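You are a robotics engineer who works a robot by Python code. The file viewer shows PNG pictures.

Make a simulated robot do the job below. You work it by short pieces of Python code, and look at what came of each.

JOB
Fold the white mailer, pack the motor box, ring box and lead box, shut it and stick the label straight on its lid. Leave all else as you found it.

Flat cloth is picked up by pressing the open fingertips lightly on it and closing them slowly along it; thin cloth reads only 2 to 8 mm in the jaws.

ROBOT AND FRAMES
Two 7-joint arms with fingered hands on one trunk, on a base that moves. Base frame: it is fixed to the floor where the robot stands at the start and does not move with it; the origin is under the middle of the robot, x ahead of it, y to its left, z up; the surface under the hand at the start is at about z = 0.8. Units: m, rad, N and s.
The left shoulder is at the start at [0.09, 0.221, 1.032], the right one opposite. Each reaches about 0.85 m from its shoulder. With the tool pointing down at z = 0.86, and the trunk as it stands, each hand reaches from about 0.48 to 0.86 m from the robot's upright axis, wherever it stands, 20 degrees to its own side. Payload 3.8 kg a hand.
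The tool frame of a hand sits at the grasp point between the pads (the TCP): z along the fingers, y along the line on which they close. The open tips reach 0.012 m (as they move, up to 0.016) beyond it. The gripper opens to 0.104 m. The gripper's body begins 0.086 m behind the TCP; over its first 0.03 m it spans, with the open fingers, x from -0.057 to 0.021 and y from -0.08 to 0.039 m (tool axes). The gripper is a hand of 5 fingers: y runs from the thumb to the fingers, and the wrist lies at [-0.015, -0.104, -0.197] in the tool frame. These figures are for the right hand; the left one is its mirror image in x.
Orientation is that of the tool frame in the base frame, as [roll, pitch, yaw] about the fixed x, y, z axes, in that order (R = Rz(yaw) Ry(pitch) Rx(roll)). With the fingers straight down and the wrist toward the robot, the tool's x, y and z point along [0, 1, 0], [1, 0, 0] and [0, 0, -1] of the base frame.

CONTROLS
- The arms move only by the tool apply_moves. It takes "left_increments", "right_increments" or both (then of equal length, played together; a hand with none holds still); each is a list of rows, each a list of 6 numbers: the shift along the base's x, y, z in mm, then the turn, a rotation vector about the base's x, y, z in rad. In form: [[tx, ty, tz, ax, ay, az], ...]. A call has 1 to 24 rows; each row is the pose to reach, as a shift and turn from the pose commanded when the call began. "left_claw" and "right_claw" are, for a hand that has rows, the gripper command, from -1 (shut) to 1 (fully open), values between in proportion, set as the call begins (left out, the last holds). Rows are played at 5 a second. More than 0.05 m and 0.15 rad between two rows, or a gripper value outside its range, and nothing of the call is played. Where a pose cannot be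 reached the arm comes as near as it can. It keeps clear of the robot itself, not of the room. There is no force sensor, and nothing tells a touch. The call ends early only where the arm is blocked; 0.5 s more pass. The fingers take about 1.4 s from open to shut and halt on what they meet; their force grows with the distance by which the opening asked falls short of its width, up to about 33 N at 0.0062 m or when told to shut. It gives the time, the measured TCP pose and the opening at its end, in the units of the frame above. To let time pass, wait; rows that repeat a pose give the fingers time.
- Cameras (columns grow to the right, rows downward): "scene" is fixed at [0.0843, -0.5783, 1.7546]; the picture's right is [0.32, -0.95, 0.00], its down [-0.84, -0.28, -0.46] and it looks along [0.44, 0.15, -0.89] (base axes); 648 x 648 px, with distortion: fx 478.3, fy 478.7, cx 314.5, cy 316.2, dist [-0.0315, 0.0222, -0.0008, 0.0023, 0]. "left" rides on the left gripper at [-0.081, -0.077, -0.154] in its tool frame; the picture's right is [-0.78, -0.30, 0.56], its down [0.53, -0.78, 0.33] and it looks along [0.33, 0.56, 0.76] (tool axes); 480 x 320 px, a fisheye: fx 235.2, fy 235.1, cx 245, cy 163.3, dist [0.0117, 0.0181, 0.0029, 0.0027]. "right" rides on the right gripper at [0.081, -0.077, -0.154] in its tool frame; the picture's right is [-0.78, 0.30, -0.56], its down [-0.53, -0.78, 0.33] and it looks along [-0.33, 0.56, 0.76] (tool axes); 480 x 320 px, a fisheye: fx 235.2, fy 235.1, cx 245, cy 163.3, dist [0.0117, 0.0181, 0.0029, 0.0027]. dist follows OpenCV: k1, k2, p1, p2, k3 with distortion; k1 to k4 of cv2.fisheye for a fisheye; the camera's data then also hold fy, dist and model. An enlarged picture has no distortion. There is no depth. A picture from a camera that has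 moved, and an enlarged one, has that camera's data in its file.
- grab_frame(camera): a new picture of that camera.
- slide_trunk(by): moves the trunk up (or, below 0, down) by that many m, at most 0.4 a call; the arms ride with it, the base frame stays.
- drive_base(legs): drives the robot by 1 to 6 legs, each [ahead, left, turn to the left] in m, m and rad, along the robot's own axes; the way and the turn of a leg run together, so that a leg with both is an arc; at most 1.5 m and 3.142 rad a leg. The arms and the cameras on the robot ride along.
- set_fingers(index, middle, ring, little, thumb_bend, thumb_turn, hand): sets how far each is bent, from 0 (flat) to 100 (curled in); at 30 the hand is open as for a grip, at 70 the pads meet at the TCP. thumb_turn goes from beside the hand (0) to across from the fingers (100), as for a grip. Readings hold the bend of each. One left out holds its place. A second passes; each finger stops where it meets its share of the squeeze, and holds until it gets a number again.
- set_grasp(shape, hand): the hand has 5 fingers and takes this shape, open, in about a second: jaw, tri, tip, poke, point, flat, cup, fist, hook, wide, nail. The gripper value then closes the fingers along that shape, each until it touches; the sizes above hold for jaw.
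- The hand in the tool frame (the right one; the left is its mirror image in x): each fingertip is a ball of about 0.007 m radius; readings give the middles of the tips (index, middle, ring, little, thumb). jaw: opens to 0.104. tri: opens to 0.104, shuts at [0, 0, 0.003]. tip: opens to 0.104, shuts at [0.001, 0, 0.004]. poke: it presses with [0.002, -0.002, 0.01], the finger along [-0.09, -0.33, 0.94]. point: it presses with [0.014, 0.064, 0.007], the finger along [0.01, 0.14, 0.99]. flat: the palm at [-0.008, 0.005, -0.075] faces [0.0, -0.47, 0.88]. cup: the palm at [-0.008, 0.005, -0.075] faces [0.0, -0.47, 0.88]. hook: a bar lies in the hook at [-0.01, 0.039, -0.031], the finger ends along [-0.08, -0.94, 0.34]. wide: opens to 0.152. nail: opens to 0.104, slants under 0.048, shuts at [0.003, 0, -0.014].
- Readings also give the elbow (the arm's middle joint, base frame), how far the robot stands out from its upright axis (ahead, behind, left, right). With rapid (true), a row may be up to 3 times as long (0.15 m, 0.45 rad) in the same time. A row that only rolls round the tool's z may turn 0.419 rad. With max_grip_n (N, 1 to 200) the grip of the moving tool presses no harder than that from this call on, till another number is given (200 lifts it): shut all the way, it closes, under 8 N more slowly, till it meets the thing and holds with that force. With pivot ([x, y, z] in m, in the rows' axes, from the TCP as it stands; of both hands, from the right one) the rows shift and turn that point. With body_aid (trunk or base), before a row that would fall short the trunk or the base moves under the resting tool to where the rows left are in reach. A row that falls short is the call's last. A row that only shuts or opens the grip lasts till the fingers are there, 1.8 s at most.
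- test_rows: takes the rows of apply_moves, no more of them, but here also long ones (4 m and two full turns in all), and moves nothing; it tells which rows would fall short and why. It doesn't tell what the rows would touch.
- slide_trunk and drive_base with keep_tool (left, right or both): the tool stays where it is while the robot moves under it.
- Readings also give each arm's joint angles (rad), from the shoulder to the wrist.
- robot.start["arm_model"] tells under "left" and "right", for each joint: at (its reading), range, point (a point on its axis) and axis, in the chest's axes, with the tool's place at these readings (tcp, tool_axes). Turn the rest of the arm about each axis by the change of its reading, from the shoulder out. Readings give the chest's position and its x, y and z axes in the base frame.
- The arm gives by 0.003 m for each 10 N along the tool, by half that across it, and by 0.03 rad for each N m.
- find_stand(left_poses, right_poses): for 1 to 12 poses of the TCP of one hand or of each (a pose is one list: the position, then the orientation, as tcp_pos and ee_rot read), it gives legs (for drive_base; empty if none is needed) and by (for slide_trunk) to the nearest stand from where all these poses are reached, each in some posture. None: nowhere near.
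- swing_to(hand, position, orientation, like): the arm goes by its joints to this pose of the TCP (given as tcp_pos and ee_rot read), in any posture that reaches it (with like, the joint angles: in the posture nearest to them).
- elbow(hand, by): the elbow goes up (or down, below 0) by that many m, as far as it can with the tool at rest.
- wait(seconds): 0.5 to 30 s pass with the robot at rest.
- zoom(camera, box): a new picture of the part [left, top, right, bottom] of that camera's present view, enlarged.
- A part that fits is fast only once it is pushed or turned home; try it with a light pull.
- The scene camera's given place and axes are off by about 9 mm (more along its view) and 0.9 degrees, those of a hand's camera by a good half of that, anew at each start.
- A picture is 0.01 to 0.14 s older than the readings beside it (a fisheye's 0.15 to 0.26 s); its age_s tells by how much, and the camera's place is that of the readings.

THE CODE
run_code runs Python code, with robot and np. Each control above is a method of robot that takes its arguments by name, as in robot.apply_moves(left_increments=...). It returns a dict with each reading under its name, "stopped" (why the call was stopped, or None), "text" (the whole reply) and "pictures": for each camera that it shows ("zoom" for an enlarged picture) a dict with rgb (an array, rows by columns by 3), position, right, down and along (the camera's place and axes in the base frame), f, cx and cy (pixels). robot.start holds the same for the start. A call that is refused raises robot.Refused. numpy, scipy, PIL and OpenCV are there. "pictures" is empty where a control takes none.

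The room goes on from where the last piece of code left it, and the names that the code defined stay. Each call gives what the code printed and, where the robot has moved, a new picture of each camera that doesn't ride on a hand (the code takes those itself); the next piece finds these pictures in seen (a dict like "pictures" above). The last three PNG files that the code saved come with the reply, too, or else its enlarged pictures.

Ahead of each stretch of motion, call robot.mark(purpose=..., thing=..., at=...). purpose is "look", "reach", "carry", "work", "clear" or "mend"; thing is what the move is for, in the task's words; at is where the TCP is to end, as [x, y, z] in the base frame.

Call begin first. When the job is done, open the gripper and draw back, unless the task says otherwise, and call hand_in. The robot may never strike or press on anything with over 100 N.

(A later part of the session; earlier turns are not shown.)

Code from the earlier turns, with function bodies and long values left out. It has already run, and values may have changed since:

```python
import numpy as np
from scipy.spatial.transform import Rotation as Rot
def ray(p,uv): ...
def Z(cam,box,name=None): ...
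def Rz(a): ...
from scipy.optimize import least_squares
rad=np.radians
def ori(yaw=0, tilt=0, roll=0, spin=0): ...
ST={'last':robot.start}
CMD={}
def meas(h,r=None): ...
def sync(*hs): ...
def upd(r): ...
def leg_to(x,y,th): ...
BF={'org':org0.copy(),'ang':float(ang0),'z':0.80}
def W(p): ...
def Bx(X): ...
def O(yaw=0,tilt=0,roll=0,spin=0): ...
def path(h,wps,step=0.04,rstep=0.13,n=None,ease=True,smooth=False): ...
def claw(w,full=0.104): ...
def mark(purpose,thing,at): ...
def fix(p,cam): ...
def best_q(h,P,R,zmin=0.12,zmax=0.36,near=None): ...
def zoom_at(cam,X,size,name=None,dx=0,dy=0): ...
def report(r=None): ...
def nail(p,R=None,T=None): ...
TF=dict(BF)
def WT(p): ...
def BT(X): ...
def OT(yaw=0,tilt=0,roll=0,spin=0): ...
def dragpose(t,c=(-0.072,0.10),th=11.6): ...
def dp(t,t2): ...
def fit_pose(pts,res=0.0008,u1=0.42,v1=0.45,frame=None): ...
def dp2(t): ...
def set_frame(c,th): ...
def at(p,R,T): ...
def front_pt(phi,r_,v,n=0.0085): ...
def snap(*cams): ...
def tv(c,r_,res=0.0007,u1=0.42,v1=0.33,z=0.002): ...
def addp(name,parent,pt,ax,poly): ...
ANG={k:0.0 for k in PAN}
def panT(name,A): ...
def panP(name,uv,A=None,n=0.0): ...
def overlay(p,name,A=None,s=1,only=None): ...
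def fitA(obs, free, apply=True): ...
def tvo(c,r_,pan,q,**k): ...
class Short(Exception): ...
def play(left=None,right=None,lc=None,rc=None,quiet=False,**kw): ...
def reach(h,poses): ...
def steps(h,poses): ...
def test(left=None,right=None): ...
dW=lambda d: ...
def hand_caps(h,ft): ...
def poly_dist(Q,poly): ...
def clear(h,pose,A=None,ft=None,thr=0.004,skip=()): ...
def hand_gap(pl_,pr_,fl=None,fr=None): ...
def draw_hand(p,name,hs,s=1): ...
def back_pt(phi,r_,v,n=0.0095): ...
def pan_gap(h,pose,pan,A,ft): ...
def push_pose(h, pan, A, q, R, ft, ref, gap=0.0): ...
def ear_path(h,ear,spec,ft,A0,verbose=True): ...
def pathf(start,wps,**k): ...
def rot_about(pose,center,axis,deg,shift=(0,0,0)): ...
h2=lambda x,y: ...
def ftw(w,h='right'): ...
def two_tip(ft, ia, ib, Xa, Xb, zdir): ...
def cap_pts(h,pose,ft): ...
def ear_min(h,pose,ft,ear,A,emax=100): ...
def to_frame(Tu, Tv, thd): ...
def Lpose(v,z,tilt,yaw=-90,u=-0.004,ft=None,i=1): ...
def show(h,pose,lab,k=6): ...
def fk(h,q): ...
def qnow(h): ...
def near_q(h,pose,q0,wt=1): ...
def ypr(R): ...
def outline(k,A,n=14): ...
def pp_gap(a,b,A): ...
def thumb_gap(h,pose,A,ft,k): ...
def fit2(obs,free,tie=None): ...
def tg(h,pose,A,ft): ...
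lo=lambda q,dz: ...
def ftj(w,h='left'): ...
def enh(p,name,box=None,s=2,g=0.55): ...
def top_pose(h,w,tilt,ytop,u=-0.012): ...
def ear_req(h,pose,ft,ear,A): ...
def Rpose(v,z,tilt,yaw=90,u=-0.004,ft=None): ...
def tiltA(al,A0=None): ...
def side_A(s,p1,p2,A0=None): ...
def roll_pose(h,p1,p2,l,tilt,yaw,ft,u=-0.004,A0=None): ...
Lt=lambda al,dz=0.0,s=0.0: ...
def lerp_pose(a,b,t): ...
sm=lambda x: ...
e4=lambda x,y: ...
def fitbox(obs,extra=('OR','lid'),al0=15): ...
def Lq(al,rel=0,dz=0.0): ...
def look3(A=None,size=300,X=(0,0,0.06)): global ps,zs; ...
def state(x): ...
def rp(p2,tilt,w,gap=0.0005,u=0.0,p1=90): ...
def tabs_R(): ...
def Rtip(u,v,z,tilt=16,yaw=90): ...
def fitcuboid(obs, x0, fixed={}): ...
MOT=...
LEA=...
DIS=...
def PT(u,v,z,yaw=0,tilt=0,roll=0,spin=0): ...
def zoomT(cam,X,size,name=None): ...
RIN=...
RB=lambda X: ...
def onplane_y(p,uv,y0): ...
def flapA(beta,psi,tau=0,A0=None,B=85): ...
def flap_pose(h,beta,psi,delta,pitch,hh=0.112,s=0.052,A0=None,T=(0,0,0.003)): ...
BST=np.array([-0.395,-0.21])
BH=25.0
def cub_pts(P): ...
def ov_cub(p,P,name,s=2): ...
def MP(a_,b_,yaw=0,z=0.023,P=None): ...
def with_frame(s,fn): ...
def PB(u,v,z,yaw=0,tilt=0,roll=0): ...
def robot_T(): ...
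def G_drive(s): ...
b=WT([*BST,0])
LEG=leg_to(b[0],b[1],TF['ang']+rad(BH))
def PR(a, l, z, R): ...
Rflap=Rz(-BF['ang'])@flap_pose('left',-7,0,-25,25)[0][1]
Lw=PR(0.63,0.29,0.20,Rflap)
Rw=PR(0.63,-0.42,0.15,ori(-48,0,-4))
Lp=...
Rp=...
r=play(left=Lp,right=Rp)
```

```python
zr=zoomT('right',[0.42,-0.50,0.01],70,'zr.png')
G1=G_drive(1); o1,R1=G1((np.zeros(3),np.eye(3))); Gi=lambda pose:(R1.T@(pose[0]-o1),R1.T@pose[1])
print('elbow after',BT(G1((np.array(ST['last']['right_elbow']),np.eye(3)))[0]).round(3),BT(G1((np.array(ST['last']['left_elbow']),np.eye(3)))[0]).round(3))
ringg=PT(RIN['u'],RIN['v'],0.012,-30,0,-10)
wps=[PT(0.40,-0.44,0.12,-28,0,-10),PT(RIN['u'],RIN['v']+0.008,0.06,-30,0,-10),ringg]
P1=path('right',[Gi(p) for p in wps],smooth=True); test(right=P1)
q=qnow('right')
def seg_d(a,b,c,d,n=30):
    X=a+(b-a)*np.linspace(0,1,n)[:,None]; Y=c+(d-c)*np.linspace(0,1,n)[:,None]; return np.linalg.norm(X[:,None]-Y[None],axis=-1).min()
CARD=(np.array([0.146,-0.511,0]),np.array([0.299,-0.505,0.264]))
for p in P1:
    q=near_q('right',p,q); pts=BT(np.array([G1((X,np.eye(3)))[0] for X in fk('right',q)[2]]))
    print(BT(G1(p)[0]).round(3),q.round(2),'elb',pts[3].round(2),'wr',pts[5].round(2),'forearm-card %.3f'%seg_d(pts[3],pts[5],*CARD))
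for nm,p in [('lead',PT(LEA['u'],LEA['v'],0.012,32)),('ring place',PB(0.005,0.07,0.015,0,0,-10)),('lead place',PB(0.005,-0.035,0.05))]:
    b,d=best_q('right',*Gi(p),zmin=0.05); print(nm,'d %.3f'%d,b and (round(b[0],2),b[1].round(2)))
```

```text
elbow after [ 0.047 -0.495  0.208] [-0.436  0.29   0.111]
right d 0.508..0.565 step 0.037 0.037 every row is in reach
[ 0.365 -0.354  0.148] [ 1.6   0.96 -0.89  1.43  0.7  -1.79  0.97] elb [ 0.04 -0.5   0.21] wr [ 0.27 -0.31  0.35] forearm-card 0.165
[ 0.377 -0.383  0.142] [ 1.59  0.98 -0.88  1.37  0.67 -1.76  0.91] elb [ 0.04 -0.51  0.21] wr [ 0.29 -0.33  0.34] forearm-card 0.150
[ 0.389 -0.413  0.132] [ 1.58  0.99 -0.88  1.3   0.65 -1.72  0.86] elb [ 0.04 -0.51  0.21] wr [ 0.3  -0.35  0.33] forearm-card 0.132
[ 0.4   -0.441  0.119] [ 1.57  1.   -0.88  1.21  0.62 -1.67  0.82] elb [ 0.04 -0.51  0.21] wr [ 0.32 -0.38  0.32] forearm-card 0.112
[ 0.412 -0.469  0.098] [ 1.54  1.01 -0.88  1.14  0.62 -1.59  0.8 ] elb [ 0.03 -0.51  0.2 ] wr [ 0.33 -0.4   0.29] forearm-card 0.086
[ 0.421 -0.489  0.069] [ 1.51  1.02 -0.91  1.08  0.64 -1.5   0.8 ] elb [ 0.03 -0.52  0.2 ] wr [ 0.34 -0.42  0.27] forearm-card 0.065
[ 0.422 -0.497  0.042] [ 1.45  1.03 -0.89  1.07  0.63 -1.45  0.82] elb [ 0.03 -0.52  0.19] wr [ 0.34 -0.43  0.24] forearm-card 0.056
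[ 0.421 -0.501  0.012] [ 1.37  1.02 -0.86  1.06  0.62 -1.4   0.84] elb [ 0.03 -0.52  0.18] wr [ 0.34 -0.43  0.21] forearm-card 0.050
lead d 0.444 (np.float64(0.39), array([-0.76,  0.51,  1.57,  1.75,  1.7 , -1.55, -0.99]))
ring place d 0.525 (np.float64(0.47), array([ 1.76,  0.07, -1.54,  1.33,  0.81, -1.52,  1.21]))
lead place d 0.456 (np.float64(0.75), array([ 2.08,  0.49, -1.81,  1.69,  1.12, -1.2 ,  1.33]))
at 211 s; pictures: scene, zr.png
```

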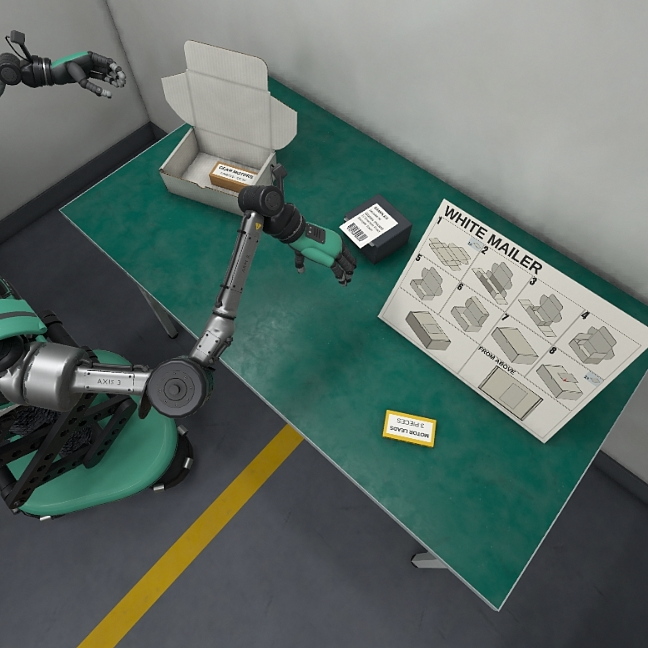

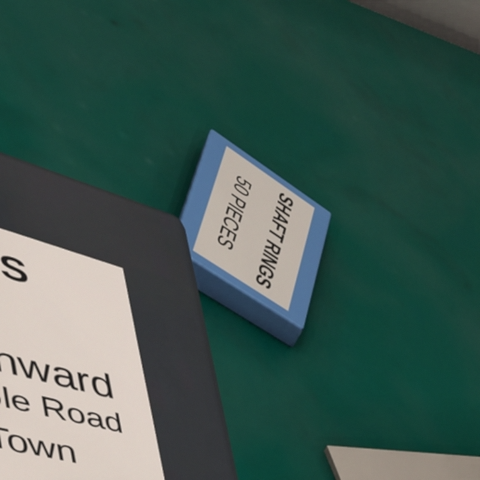

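```python
BST=np.array([-0.395,-0.195]); BH=24.5
b=WT([*BST,0]); LEG=leg_to(b[0],b[1],TF['ang']+rad(BH)); print(LEG)
mark('reach','ring box',G_drive(1)(CMD['right'])[0])
r=upd(robot.drive_base(legs=[LEG])); sync(); report(r); print(r['text'][:300])
print(robot_T()[0],np.degrees(robot_T()[1]))
ps=snap('left','right'); zr=zoomT('right',[0.42,-0.50,0.01],90,'zr.png')
```

```text
[0.10792017434056962, -0.2471457594666604, 0.42372792567320805]
left tcp [0.0289 0.2899 0.1988] err mm [0. 0. 0.] rot [0. 0. 0.] w 0.0451 q [ 0.65  1.03  0.03  1.85  1.4  -0.87  1.01] elb [-0.42  0.47  0.11]
right tcp [ 0.0188 -0.4208  0.1493] err mm [0. 0. 0.] rot [0. 0. 0.] w 0.0682 q [ 1.61  0.94 -0.92  1.48  0.72 -1.81  1.03] elb [-0.33 -0.44  0.21]
clock: 213.8
left_tcp_pos: [0.9076, 0.232, 0.9977]
left_ee_rot: [2.999, 1.12, 1.785]
left_gripper_width: 0.0451
left_shape: jaw
left_bend: [53.0, 53.0, 53.0, 53.0, 53.0, 100.0]
left_fingertips: [[-0.0063, 0.0286, 0.0039], [0.0112, 0.0294, 0.0044], [0.0277, 0.0301, 0.0], [0.042, 0.0323, -0.0115], [-0
[-0.3924 -0.2021] 24.17181403356055
at 214 s; pictures: scene, l.png, r.png, zr.png
```

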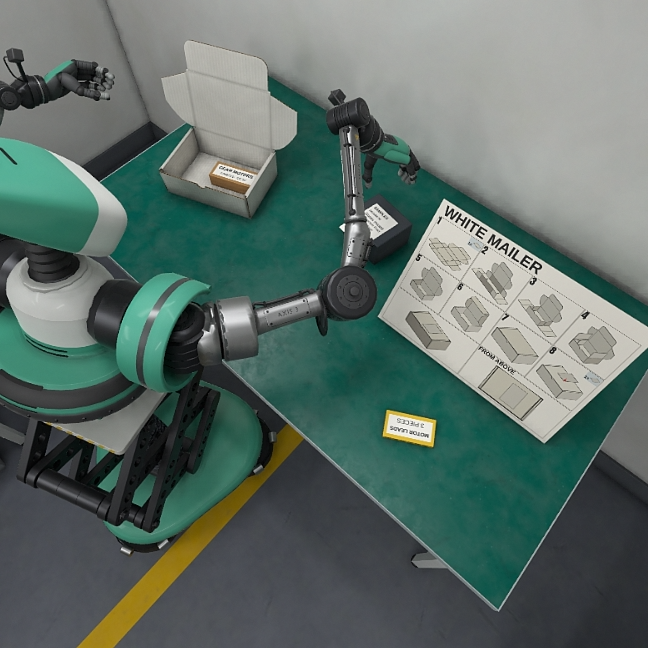

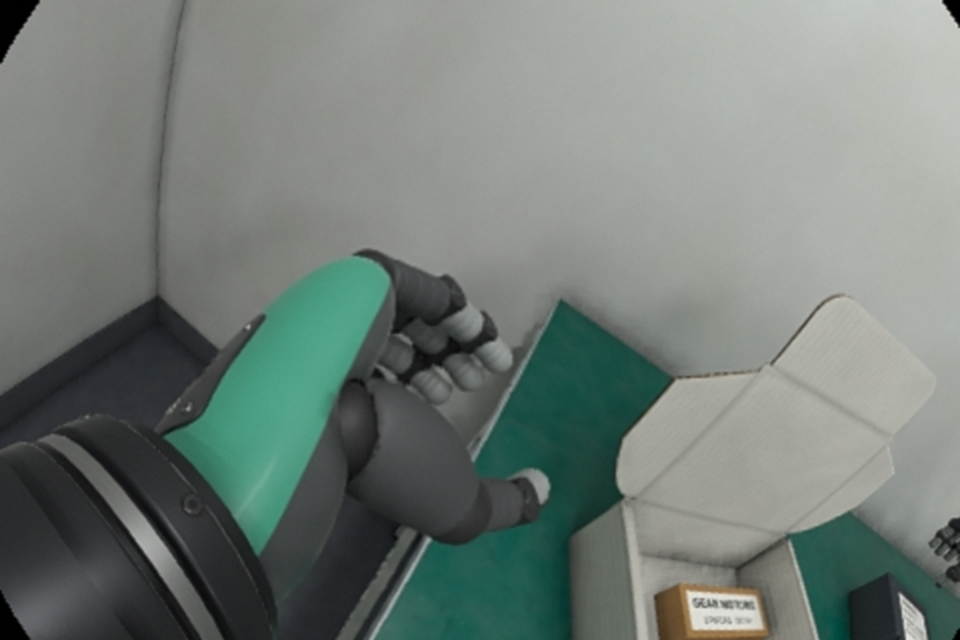

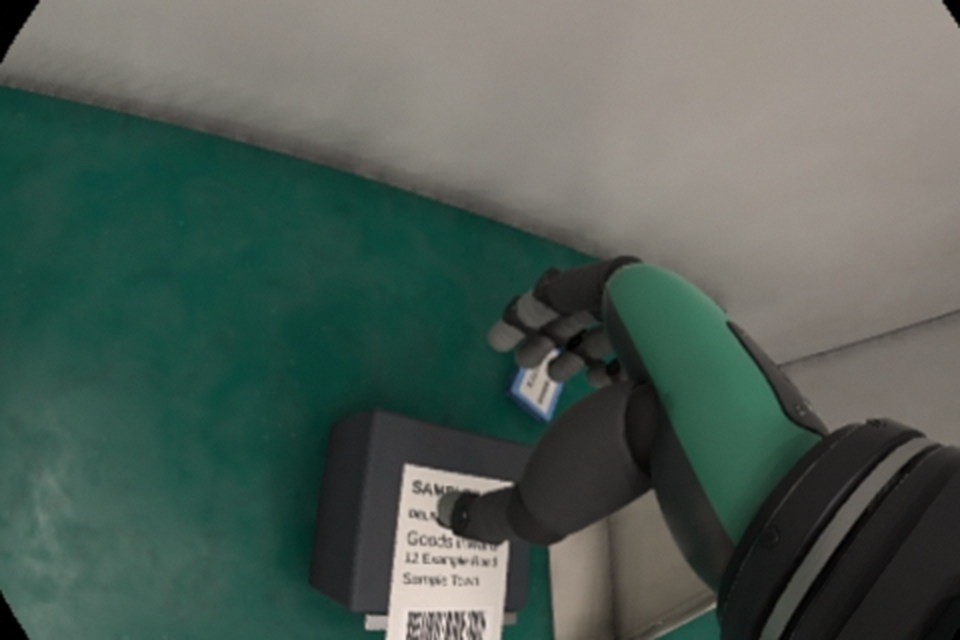

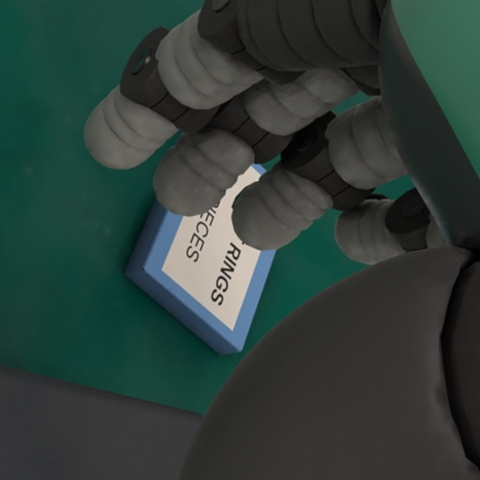

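```python
RIN2=fitcuboid([(zr,(143,270),(-1,1,1)),(zr,(125,274),(-1,1,0)),(zr,(242,350),(-1,-1,1)),(zr,(222,354),(-1,-1,0))],RIN,fixed=dict(La=0.07,Lb=0.0495))
def box_gap(h,pose,ft,P):
    X,rr,nm=cap_pts(h,pose,ft); X=BT(W(X)); Q=(X-[P['u'],P['v'],P['H']/2])@Rz(rad(P['ang']))
    d=np.abs(Q)-[P['La']/2,P['Lb']/2,P['H']/2]; dd=np.linalg.norm(np.maximum(d,0),axis=1)+np.minimum(d.max(1),0)-rr; i=np.argmin(dd); return f'{nm[i]}{dd[i]*1000:+.0f}'
def card_gap(h,pose,ft):
    X,rr,nm=cap_pts(h,pose,ft); X=BT(W(X)); Y=CARD[0]+(CARD[1]-CARD[0])*np.linspace(0,1,40)[:,None]; Y=np.vstack([Y+[0,-k*0.02,0] for k in range(8)])
    D=np.linalg.norm(X[:,None]-Y[None],axis=-1).min(1)-rr; i=np.argmin(D); return f'{nm[i]}{D[i]*1000:+.0f}'
ft=ftj(0.094,'right'); print(ft.round(4))
RG=dict(RIN,u=(RIN['u']+RIN2['u'])/2,v=(RIN['v']+RIN2['v'])/2)
def ringpose(z,dv=0,roll=-10,yaw=None): 
    R=OT(RG['ang'] if yaw is None else yaw,0,roll); return (WT([RG['u'],RG['v']+dv,z])-R@np.array([-0.001,0,0.0035]),R)
wps=[ringpose(0.125,0.065,yaw=-28),ringpose(0.085,0.012),ringpose(0.045,0.001)]
Rp=path('right',wps,smooth=True,step=0.035); q=qnow('right')
for p in Rp+[ringpose(0.008)]:
    q=near_q('right',p,q); pts=BT(fk('right',q)[2])
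    print(BT(p[0]).round(3),'disp',box_gap('right',p,ft,DIS),'card',card_gap('right',p,ft),'forearm %.3f'%seg_d(pts[3],pts[5],*CARD))
test(right=Rp+[ringpose(0.008)]); print(BT(ft@ringpose(0.008)[1].T+ringpose(0.008)[0]).round(4))
```

```text
{'La': 0.07, 'Lb': 0.0495, 'u': 0.4222, 'v': -0.4958, 'ang': -28.2936, 'H': 0.0097} res [0.2 0.2 0.2 0.1]
[[ 0.0058  0.0537  0.0034]
 [-0.0111  0.0539  0.004 ]
 [-0.028   0.0545  0.    ]
 [-0.0429  0.0531 -0.0172]
 [-0.0001 -0.0546  0.0021]]
[ 0.372 -0.349  0.149] disp t3+67 card palm+126 forearm 0.168
[ 0.389 -0.373  0.145] disp t3+63 card palm+116 forearm 0.156
[ 0.405 -0.398  0.139] disp t3+57 card palm+107 forearm 0.141
[ 0.419 -0.424  0.131] disp t3+50 card wrist+97 forearm 0.124
[ 0.426 -0.451  0.119] disp t3+42 card wrist+80 forearm 0.103
[ 0.423 -0.478  0.098] disp t3+32 card wrist+60 forearm 0.080
[ 0.423 -0.49   0.075] disp t3+34 card wrist+52 forearm 0.067
[ 0.423 -0.496  0.048] disp t3+39 card wrist+51 forearm 0.059
[ 0.423 -0.497  0.011] disp t1+39 card wrist+61 forearm 0.054
right d 0.518..0.572 step 0.037 0.032 every row is in reach
[[ 0.4716 -0.5192  0.007 ]
 [ 0.4635 -0.5337  0.0093]
 [ 0.456  -0.5479  0.0161]
 [ 0.4489 -0.5573  0.0356]
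 [ 0.375  -0.47    0.0092]]
at 214 s; pictures: scene
```

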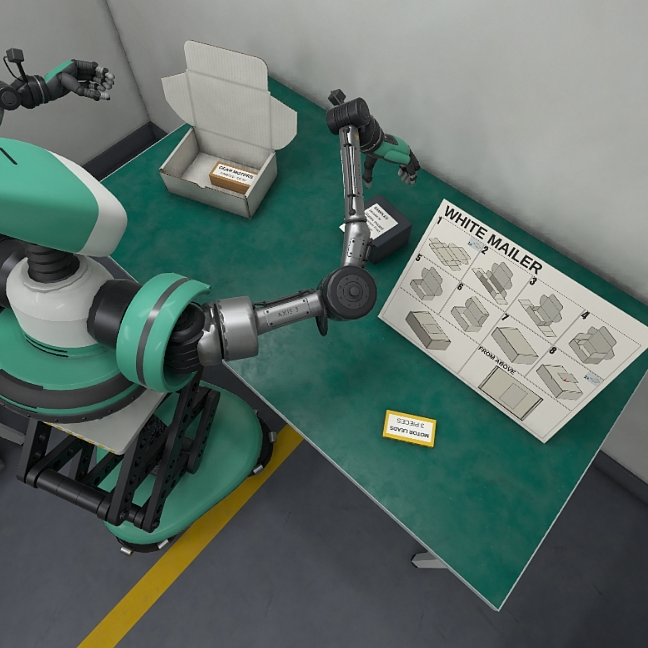

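```python
def ringpose(z,dv=0,roll=-9,yaw=None,tilt=1): 
    R=OT(RG['ang'] if yaw is None else yaw,tilt,roll); return (WT([RG['u'],RG['v']+dv,z])-R@np.array([-0.001,0,0.0035]),R)
RG['ang']=-29
Rp=path('right',[ringpose(0.125,0.065,yaw=-28),ringpose(0.085,0.012),ringpose(0.04,0.001)],smooth=True,step=0.035)
mark('reach','ring box',ringpose(0.008)[0])
r=play(right=Rp,rc=claw(0.096,0.152))
ps=snap('right'); zr=zoomT('right',[0.42,-0.498,0.01],130,'zr.png'); zs=fix(Z('scene',[330,150,490,310],'zs.png'),'scene')
pts=BT(fk('right',qnow('right'))[2]); print('forearm %.3f'%seg_d(pts[3],pts[5],*CARD))
```

```text
left tcp [0.029  0.2895 0.199 ] err mm [ 0.1 -0.4  0.2] rot [0. 0. 0.] w 0.0451 q [ 0.65  1.02  0.03  1.85  1.4  -0.86  1.01] elb [-0.42  0.47  0.11]
right tcp [ 0.0103 -0.6084  0.0422] err mm [ 0.3 -3.9 -0.4] rot [ 0.001  0.004 -0.002] w 0.095 q [ 1.47  1.04 -0.94  1.07  0.67 -1.4   0.82] elb [-0.36 -0.45  0.19]
forearm 0.054
at 216 s; pictures: scene, r.png, zr.png, zs.png
```

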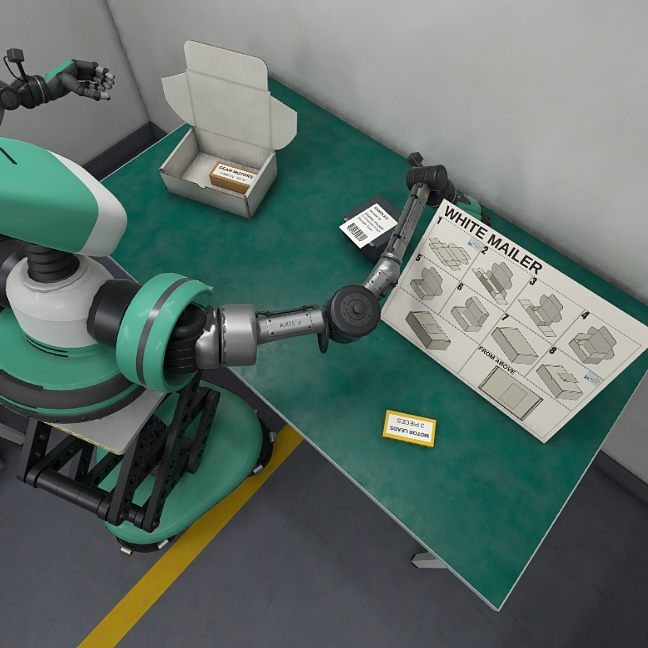

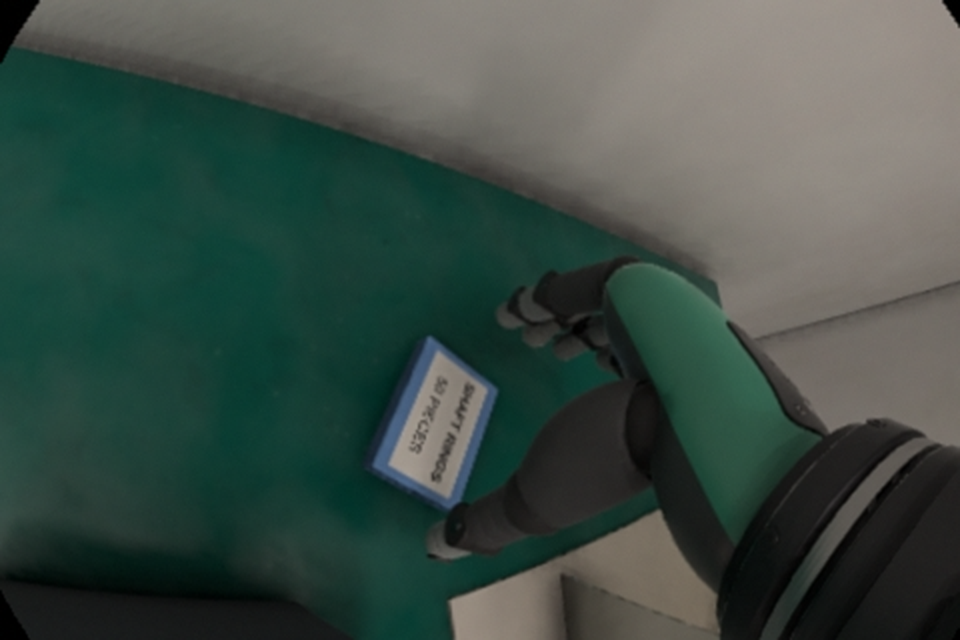

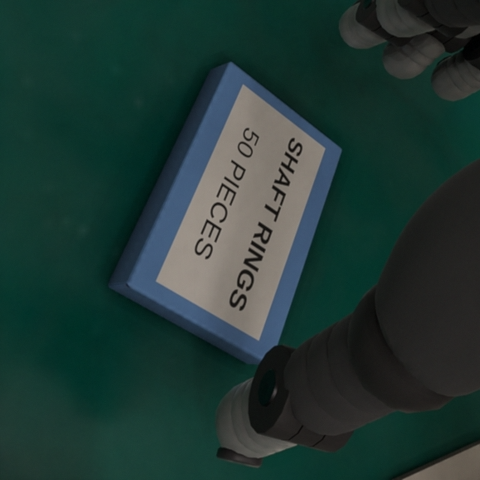

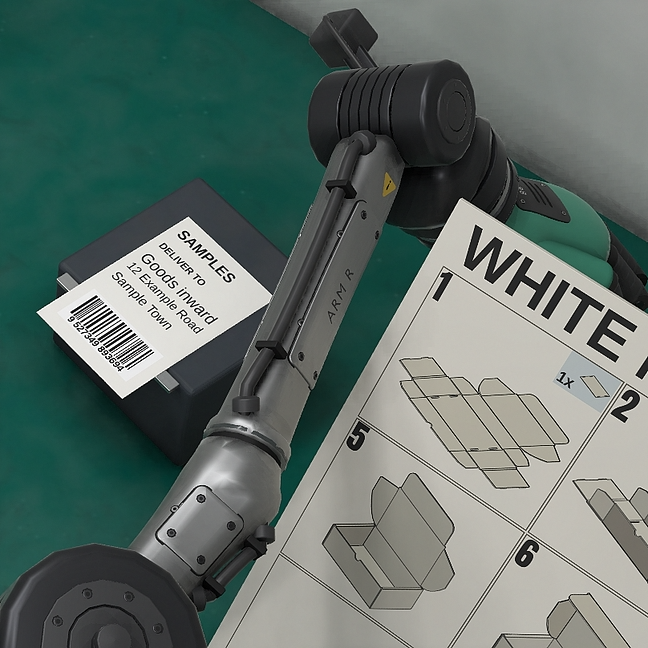

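```python
RIN3=fitcuboid([(zr,(127,284),(-1,1,1)),(zr,(108,287),(-1,1,0)),(zr,(231,61),(1,1,1)),(zr,(343,149),(1,-1,1)),(zr,(210,71),(1,1,0))],RIN,fixed=dict(La=0.07,Lb=0.0495))
RG.update(u=RIN3['u'],v=RIN3['v'],ang=RIN3['ang'])
e=meas('right')[0]-CMD['right'][0]; e[2]=0
g=ringpose(0.0068); g=(g[0]-e*0.8,g[1])
Rp=[lerp_pose(CMD['right'],g,t) for t in (0.4,0.75,0.93,1)]
r=play(right=Rp)
ft=np.array(r['right_fingertips']); p=meas('right'); print(((BT(ft@p[1].T+p[0])-[RG['u'],RG['v'],0])@Rz(rad(RG['ang']))).round(4))
ps=snap('right'); ov_cub(ps['right'],dict(RIN3),'r.png')
```

```text
{'La': 0.07, 'Lb': 0.0495, 'u': 0.4232, 'v': -0.496, 'ang': -29.4888, 'H': 0.0107} res [0.4 0.3 0.2 0.2 0.4]
left tcp [0.0287 0.29   0.199 ] err mm [-0.2  0.1  0.2] rot [0. 0. 0.] w 0.0451 q [ 0.65  1.02  0.03  1.85  1.4  -0.86  1.01] elb [-0.42  0.47  0.11]
right tcp [ 0.0108 -0.6028  0.0116] err mm [-0.9 -1.9  2.2] rot [ 0.002  0.001 -0.005] w 0.0949 q [ 1.41  1.03 -0.95  1.07  0.66 -1.36  0.87] elb [-0.36 -0.46  0.18]
[[ 0.0538  0.0063  0.0083]
 [ 0.0541 -0.0104  0.0109]
 [ 0.0544 -0.0265  0.0173]
 [ 0.0497 -0.0382  0.0362]
 [-0.0568  0.0009  0.0081]]
at 217 s; pictures: scene, r.png
```

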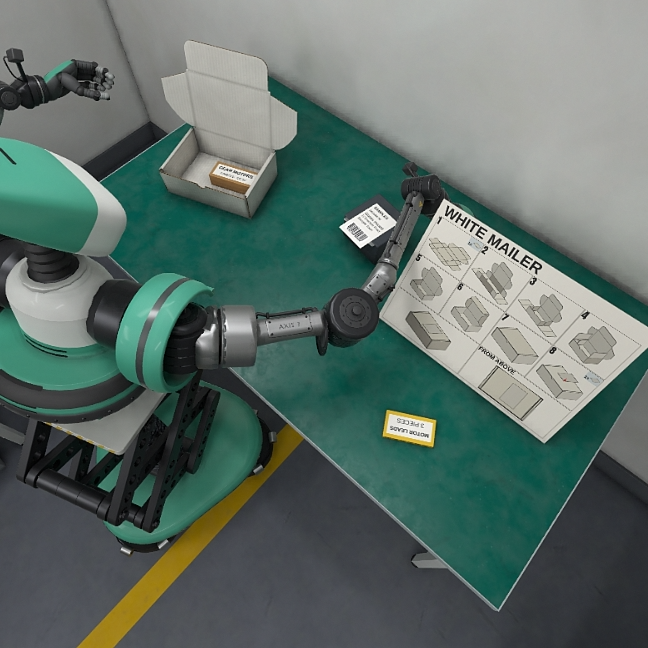

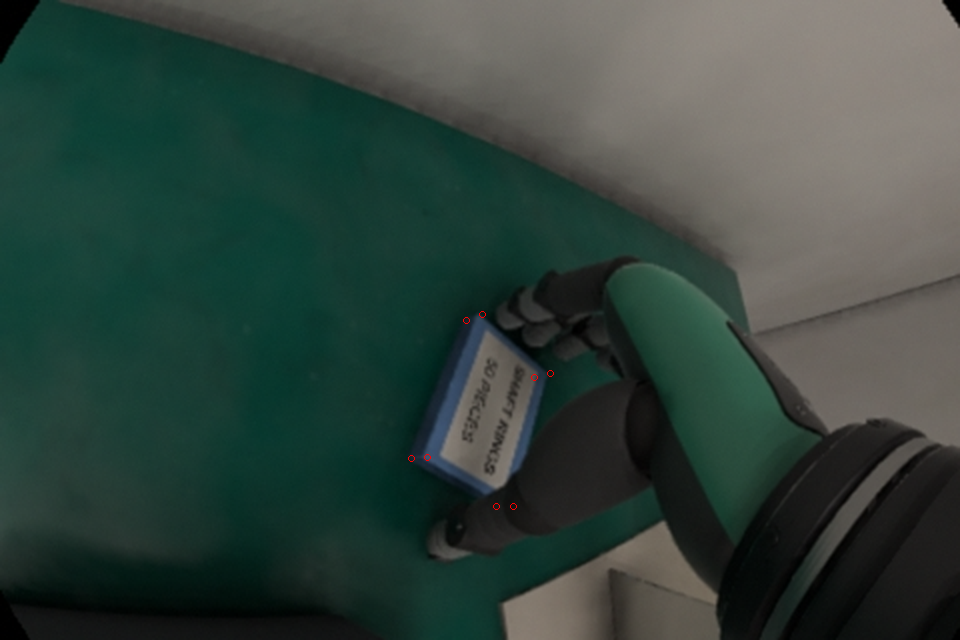

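```python
r=play(right=[CMD['right']],rc=-1,max_grip_n=12)
ft=np.array(r['right_fingertips']); p=meas('right'); print(((BT(ft@p[1].T+p[0])-[RG['u'],RG['v'],0])@Rz(rad(RG['ang']))).round(4),r['right_bend'])
ps=snap('right'); ov_cub(ps['right'],dict(RIN3),'r.png')
```

```text
left tcp [0.0284 0.2903 0.1988] err mm [-0.5  0.4  0. ] rot [-0.002 -0.    -0.001] w 0.0451 q [ 0.65  1.02  0.03  1.85  1.4  -0.86  1.01] elb [-0.42  0.47  0.11]
right tcp [ 0.01   -0.6013  0.0121] err mm [-1.6 -0.4  2.7] rot [ 0.     0.003 -0.003] w 0.0782 q [ 1.41  1.03 -0.95  1.07  0.66 -1.36  0.87] elb [-0.36 -0.46  0.18]
[[ 0.0451  0.007   0.0088]
 [ 0.0433 -0.01    0.0122]
 [ 0.0429 -0.0264  0.0177]
 [ 0.0393 -0.0372  0.0329]
 [-0.0534  0.0011  0.0102]] [39.0, 40.0, 40.0, 44.0, 40.0, 99.0]
at 218 s; pictures: scene, r.png
```

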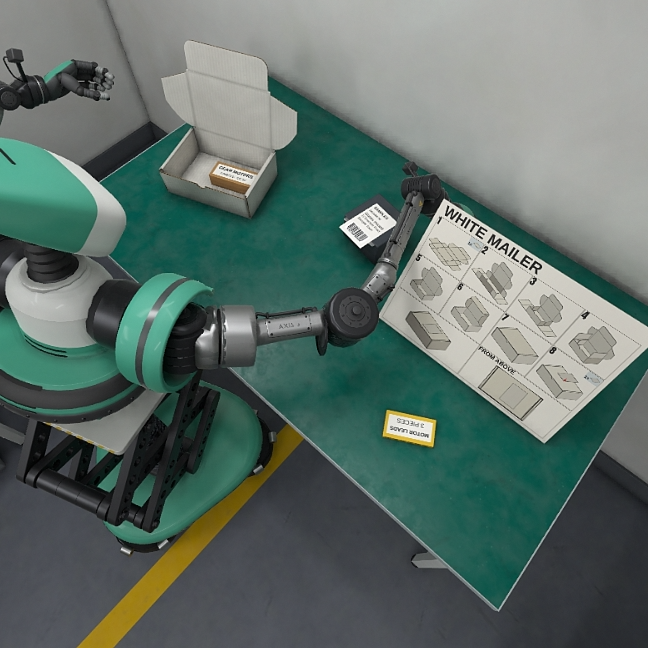

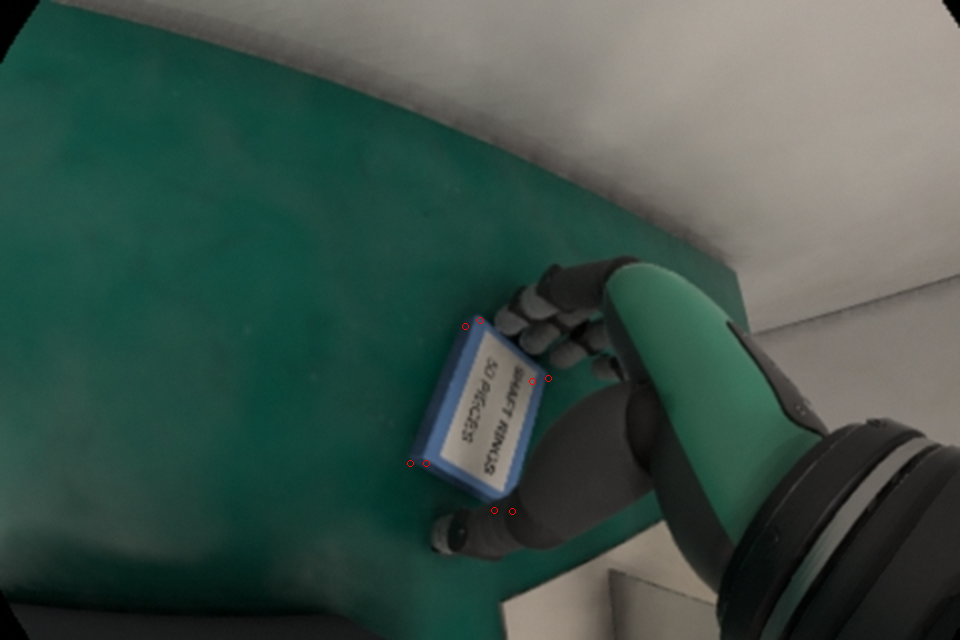

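```python
r=upd(robot.wait(seconds=0.5)); report(r)
ft=np.array(r['right_fingertips']); p=meas('right'); print(((BT(ft@p[1].T+p[0])-[RG['u'],RG['v'],0])@Rz(rad(RG['ang']))).round(4),r['right_bend'])
ps=snap('right'); zr=zoomT('right',[0.42,-0.498,0.01],150,'zr.png')
```

```text
left tcp [0.0284 0.2903 0.1988] err mm [-0.5  0.4  0. ] rot [-0.002 -0.    -0.001] w 0.0451 q [ 0.65  1.02  0.03  1.85  1.4  -0.86  1.01] elb [-0.42  0.47  0.11]
right tcp [ 0.0114 -0.6011  0.0127] err mm [-0.2 -0.2  3.3] rot [-0.    -0.    -0.002] w 0.0666 q [ 1.41  1.03 -0.95  1.07  0.66 -1.36  0.87] elb [-0.36 -0.46  0.18]
[[ 0.0391  0.0086  0.0095]
 [ 0.0366 -0.0086  0.0119]
 [ 0.0359 -0.0236  0.0186]
 [ 0.03   -0.0369  0.0324]
 [-0.0464  0.0017  0.0105]] [44.0, 45.0, 46.0, 52.0, 44.0, 100.0]
at 218 s; pictures: scene, r.png, zr.png
```

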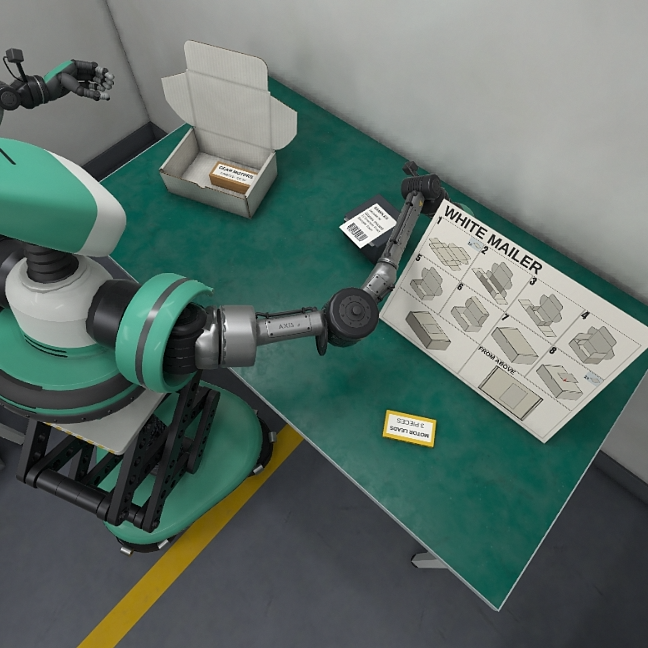

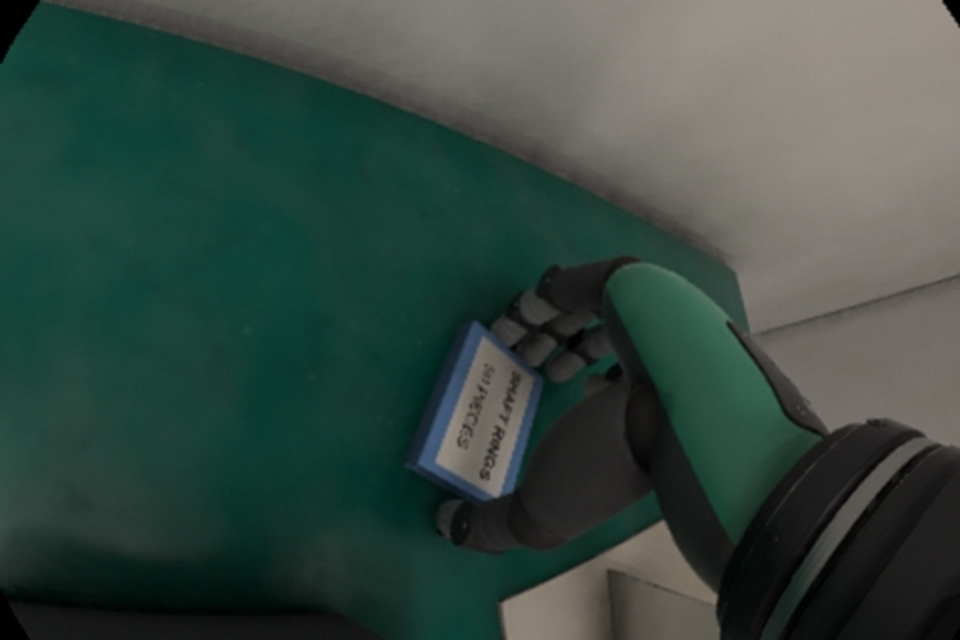

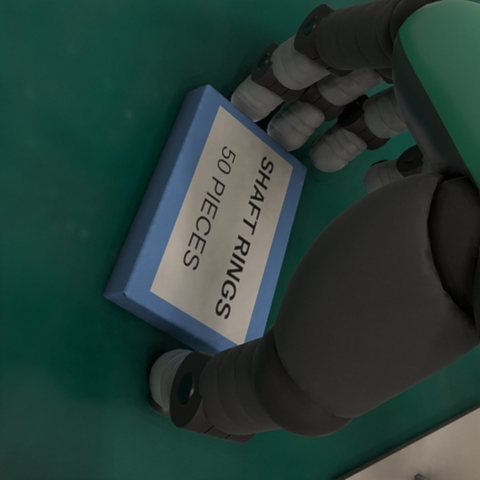

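```python
c0=CMD['right']
Rp=[(c0[0]+[0,0,z],c0[1]) for z in (0.001,0.003,0.007,0.014,0.023,0.034)]
mark('carry','ring box',PB(0.005,0.07,0.015)[0])
r=play(right=Rp)
print(np.round(r['right_fingertips'],4),r['right_bend'])
ps=snap('right'); zr=zoom_at('right',Bx(meas('right')[0]),150,'zr.png')
```

```text
left tcp [0.029  0.2896 0.1989] err mm [ 0.1 -0.3  0.1] rot [0. 0. 0.] w 0.0451 q [ 0.65  1.02  0.03  1.85  1.4  -0.86  1.01] elb [-0.42  0.47  0.11]
right tcp [ 0.0105 -0.6005  0.0457] err mm [-1.2  0.4  2.3] rot [-0.     0.003 -0.003] w 0.0647 q [ 1.46  1.03 -0.92  1.09  0.65 -1.43  0.83] elb [-0.36 -0.46  0.19]
[[ 0.0055  0.0397  0.0038]
 [-0.0113  0.0385  0.0043]
 [-0.0281  0.0335 -0.0004]
 [-0.0422  0.0352 -0.0113]
 [-0.0004 -0.0392  0.0033]] [45.0, 45.0, 50.0, 50.0, 45.0, 100.0]
at 220 s; pictures: scene, r.png, zr.png
```

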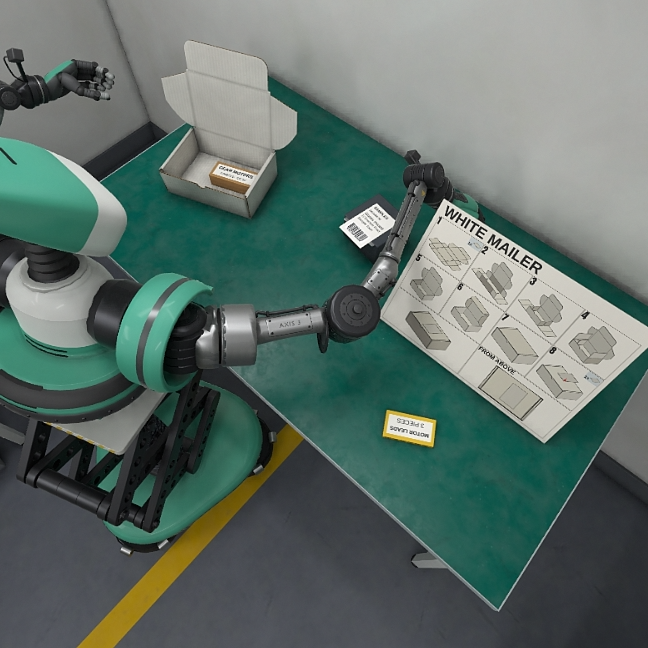

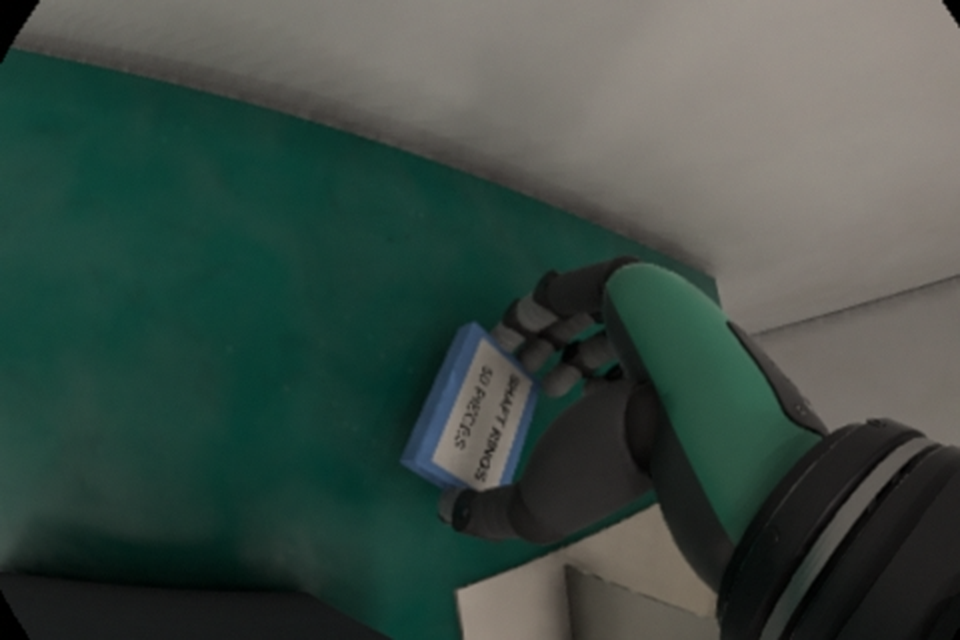

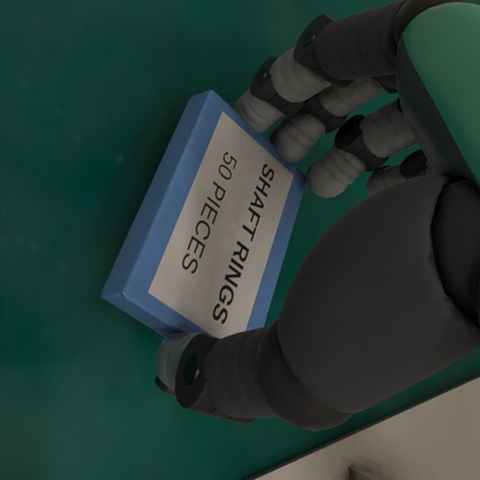

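```python
P,R=meas('right')
def fit_inhand(obs,La,Lb,H,h='right',x0=None):
    P,R=meas(h)
    def pt(x,s): return P+R@(x[:3]+Rot.from_rotvec(x[3:]).as_matrix()@(A0@np.array([s[0]*La/2,s[1]*Lb/2,(s[2]-0.5)*H])))
    A0=x0
    def f(x):
        res=[]
        for p,uv,s in obs:
            d=ray(p,[uv])[0]; y=pt(x,s)-p['position']; res+=list((y-d*(y@d))*1000)
        return np.r_[res,x[3:]*2]
    s=least_squares(f,np.zeros(6)); print('centre in tool',s.x[:3].round(4),'turn',np.degrees(s.x[3:]).round(1),'res',np.linalg.norm(s.fun[:-3].reshape(-1,3),axis=1).round(1)); return s.x
xin=fit_inhand([(zr,(123,294),(-1,1,1)),(zr,(102,296),(-1,1,0)),(zr,(212,89),(1,1,1)),(zr,(307,176),(1,-1,1)),(zr,(190,98),(1,1,0))],0.07,0.0495,0.0105,x0=np.array([[0,1,0],[1,0,0],[0,0,-1.]]))
zs=zoom_at('scene',[0,0,0.08],190,'zs.png'); pl=snap('left')['left']
```

```text
centre in tool [0.0003 0.0005 0.0111] turn [1.6 9.4 2. ] res [0.2 0.2 0.2 0.1 0.1]
at 220 s; pictures: zs.png, l.png
```

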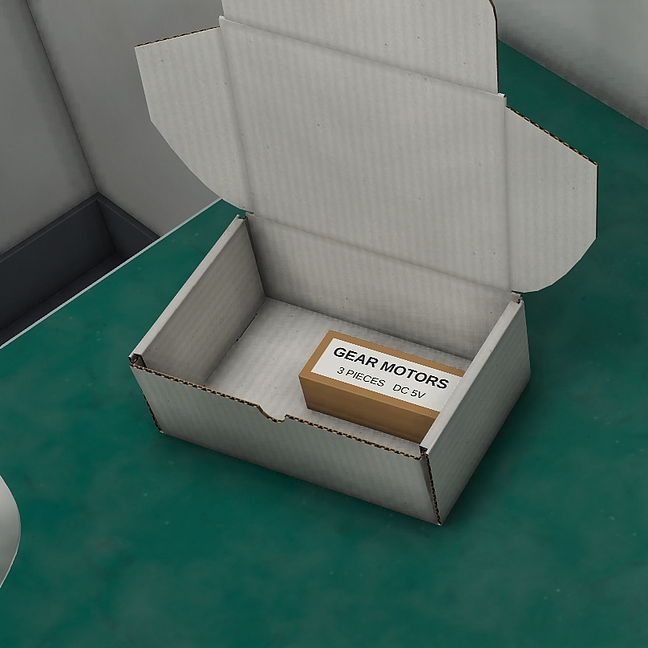

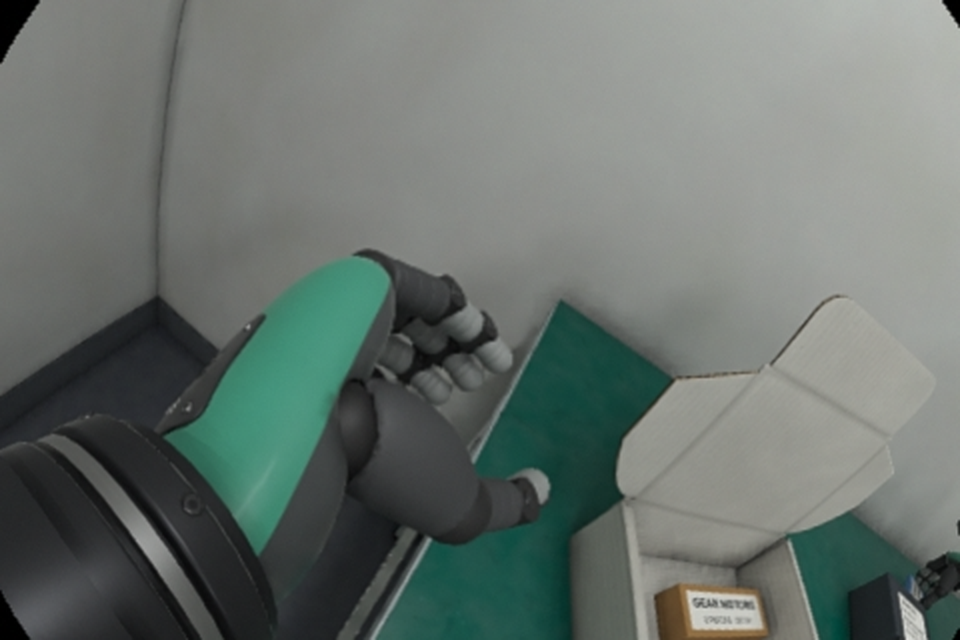

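```python
obs=[(zs,(160,432),'base',(-0.081,0.122)),(zs,(439,526),'base',(-0.081,-0.122)),(zs,(531,380),'base',(0.081,-0.122)),(zs,(130,366),'F',(-0.158,0.119)),(zs,(428,460),'F',(-0.158,-0.119)),(zs,(519,291),'B',(0.158,-0.117)),(zs,(247,212),'B',(0.158,0.117)),
(zs,(506,95),'lid',(0.314,-0.111)),(zs,(219,15),'lid',(0.314,0.111)),(zs,(597,164),'DR',(0.2825,-0.1797)),(zs,(597,238),'DR',(0.2265,-0.1797)),(zs,(135,46),'DL',(0.2825,0.1797)),(zs,(151,118),'DL',(0.2265,0.1797)),
(pl,h2(672,378),'DL',(0.2825,0.1797)),(pl,h2(768,366),'lid',(0.314,0.111)),(pl,h2(891,436),'lid',(0.314,-0.111)),(pl,h2(893,472),'DR',(0.2825,-0.1797)),(pl,h2(570,538),'base',(0.081,0.122)),(pl,h2(628,497),'B',(0.158,0.117))]
A=fitA(obs,['du','dv','th','F','B','lid','DL','DR'])
MOTB=fitcuboid([(zs,(329,331),(1,-1,1)),(zs,(299,376),(1,1,1)),(zs,(307,408),(1,1,0))],dict(MOT,u=0.17,v=0.01,ang=115),fixed=dict(La=0.125,Lb=0.051,H=0.0375))
print(Bx(cub_pts(MOTB))[:4].round(3))
ft=np.array(ST['last']['right_fingertips'])
def ringB(u,v,z,yaw=0): R=O(yaw,1,-9); return (W([u,v,z])-R@np.array([0,0,0.0164]),R)   # z: underside of the ring box
c=Bx(meas('right')[0])
wps=[(CMD['right'][0]+[0,0,0.04],CMD['right'][1]),ringB(c[0]-0.005,c[1]+0.07,0.115,-48),ringB(-0.03,-0.28,0.125,-28),ringB(-0.02,-0.04,0.125,-4),ringB(0.002,0.06,0.10,2)]
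Rp=path('right',wps,step=0.042,smooth=True); q=qnow('right')
for p in Rp:
    q=near_q('right',p,q); pts=BT(fk('right',q)[2])
    print(Bx(p[0]).round(3),'disp',box_gap('right',p,ft,DIS),'card',card_gap('right',p,ft),'forearm %.3f'%seg_d(pts[3],pts[5],*CARD),clear('right',p,ANG,ft,0.02),hand_gap(CMD['left'],p))
test(right=Rp)
for z in (0.07,0.04,0.003):
    p=ringB(0.006,0.07,z,2); print(clear('right',p,ANG,ftj(0.082,'right'),0.015),box_gap('right',p,ftj(0.082,'right'),MOTB),box_gap('right',p,ft,MOTB))
```

```text
{'du': -1.9, 'dv': -2.0, 'th': -1.9, 'F': 86.0, 'B': 83.8, 'lid': -0.9, 'DL': 9.7, 'DR': 1.7} res mm [1.3 2.4 2.8 0.8 4.3 1.9 0.9 0.4 1.3 0.6 1.1 0.4 0.8 1.6 2.1 1.5 0.8 1.7 0.8]
frame in T [0.157  0.0452 0.0007] 23.07637408258817
{'La': 0.125, 'Lb': 0.051, 'H': 0.0375, 'u': 0.1802, 'v': 0.0167, 'ang': 112.6914} res [0.8 0.9 1.4]
[[-0.015  0.027  0.037]
 [ 0.036  0.027  0.037]
 [ 0.035 -0.098  0.037]
 [-0.016 -0.098  0.037]]
[ 0.034 -0.598  0.077] disp t3+49 card wrist+46 forearm 0.065  t3-cam 707
[ 0.033 -0.589  0.101] disp t3+47 card wrist+47 forearm 0.074  t3-cam 698
[ 0.031 -0.557  0.122] disp t3+42 card wrist+60 forearm 0.102  t3-cam 667
[ 0.029 -0.522  0.132] disp t3+48 card palm+78 forearm 0.128  t3-cam 632
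[ 0.024 -0.489  0.134] disp t3+51 card palm+93 forearm 0.148  t3-cam 598
[ 0.015 -0.454  0.137] disp t3+53 card palm+109 forearm 0.165  t3-cam 563
[ 0.004 -0.417  0.138] disp t3+55 card palm+129 forearm 0.179  t3-cam 525
[-0.008 -0.377  0.14 ] disp t3+57 card palm+156 forearm 0.188  t3-cam 487
[-0.019 -0.337  0.141] disp m3+61 card l2+188 forearm 0.190  t3-cam 448
[-0.027 -0.296  0.141] disp r3+73 card l2+221 forearm 0.182  t3-cam 411
[-0.03  -0.255  0.141] disp r3+92 card l3+258 forearm 0.184  t3-cam 375
[-0.031 -0.214  0.141] disp l3+121 card l3+297 forearm 0.186  t3-cam 340
[-0.03  -0.174  0.141] disp l3+154 card l3+337 forearm 0.193  t3-cam 308
[-0.028 -0.135  0.141] disp l3+189 card l3+376 forearm 0.205  t3-cam 277
[-0.026 -0.098  0.141] disp l3+225 card l3+415 forearm 0.222  t3-cam 249
[-0.023 -0.063  0.141] disp l3+260 card l3+452 forearm 0.242  t3-cam 224
[-0.019 -0.029  0.141] disp l3+293 card palm+485 forearm 0.263  t3-cam 200
[-0.014  0.002  0.136] disp l3+324 card palm+517 forearm 0.286  t3-cam 173
[-0.006  0.033  0.126] disp l3+354 card palm+548 forearm 0.309  t3-cam 145
[0.002 0.063 0.116] disp l3+384 card palm+578 forearm 0.333  t3-cam 117
right d 0.405..0.563 step 0.042 0.071 every row is in reach
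lid:m2+13 r3+53 r3+51
B:m2+9 lid:m2+11 r3+29 r3+24
base:i3+6 B:m2+5 OL:palm+15 SL:palm+9 IL:palm+9 table:i3+9 l3+13 l3+2
at 220 s; pictures: scene
```

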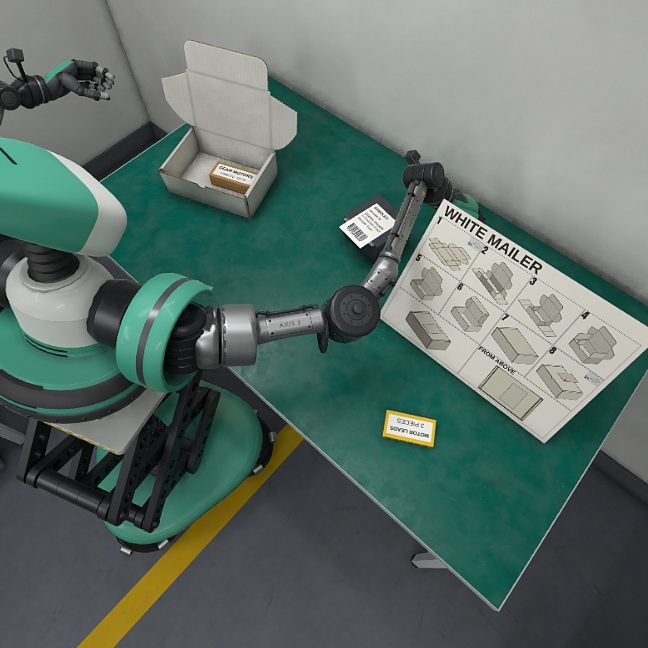

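```python
mark('carry','ring box',ringB(0.005,0.072,0.003,2)[0])
r=play(right=Rp)
ps=snap('right'); overlay(ps['right'],'r.png',s=2)
```

```text
left tcp [0.0213 0.2926 0.1988] err mm [ 0.3 -0.2  0. ] rot [0. 0. 0.] w 0.0451 q [ 0.65  1.03  0.03  1.86  1.4  -0.87  1.01] elb [-0.44  0.46  0.11]
right tcp [-0.      0.061   0.1163] err mm [-1.7 -1.5  0.1] rot [ 0.002 -0.    -0.001] w 0.0631 q [ 1.85  0.11 -1.35  1.42  0.85 -1.68  1.12] elb [-0.22 -0.23  0.24]
at 225 s; pictures: scene, r.png
```

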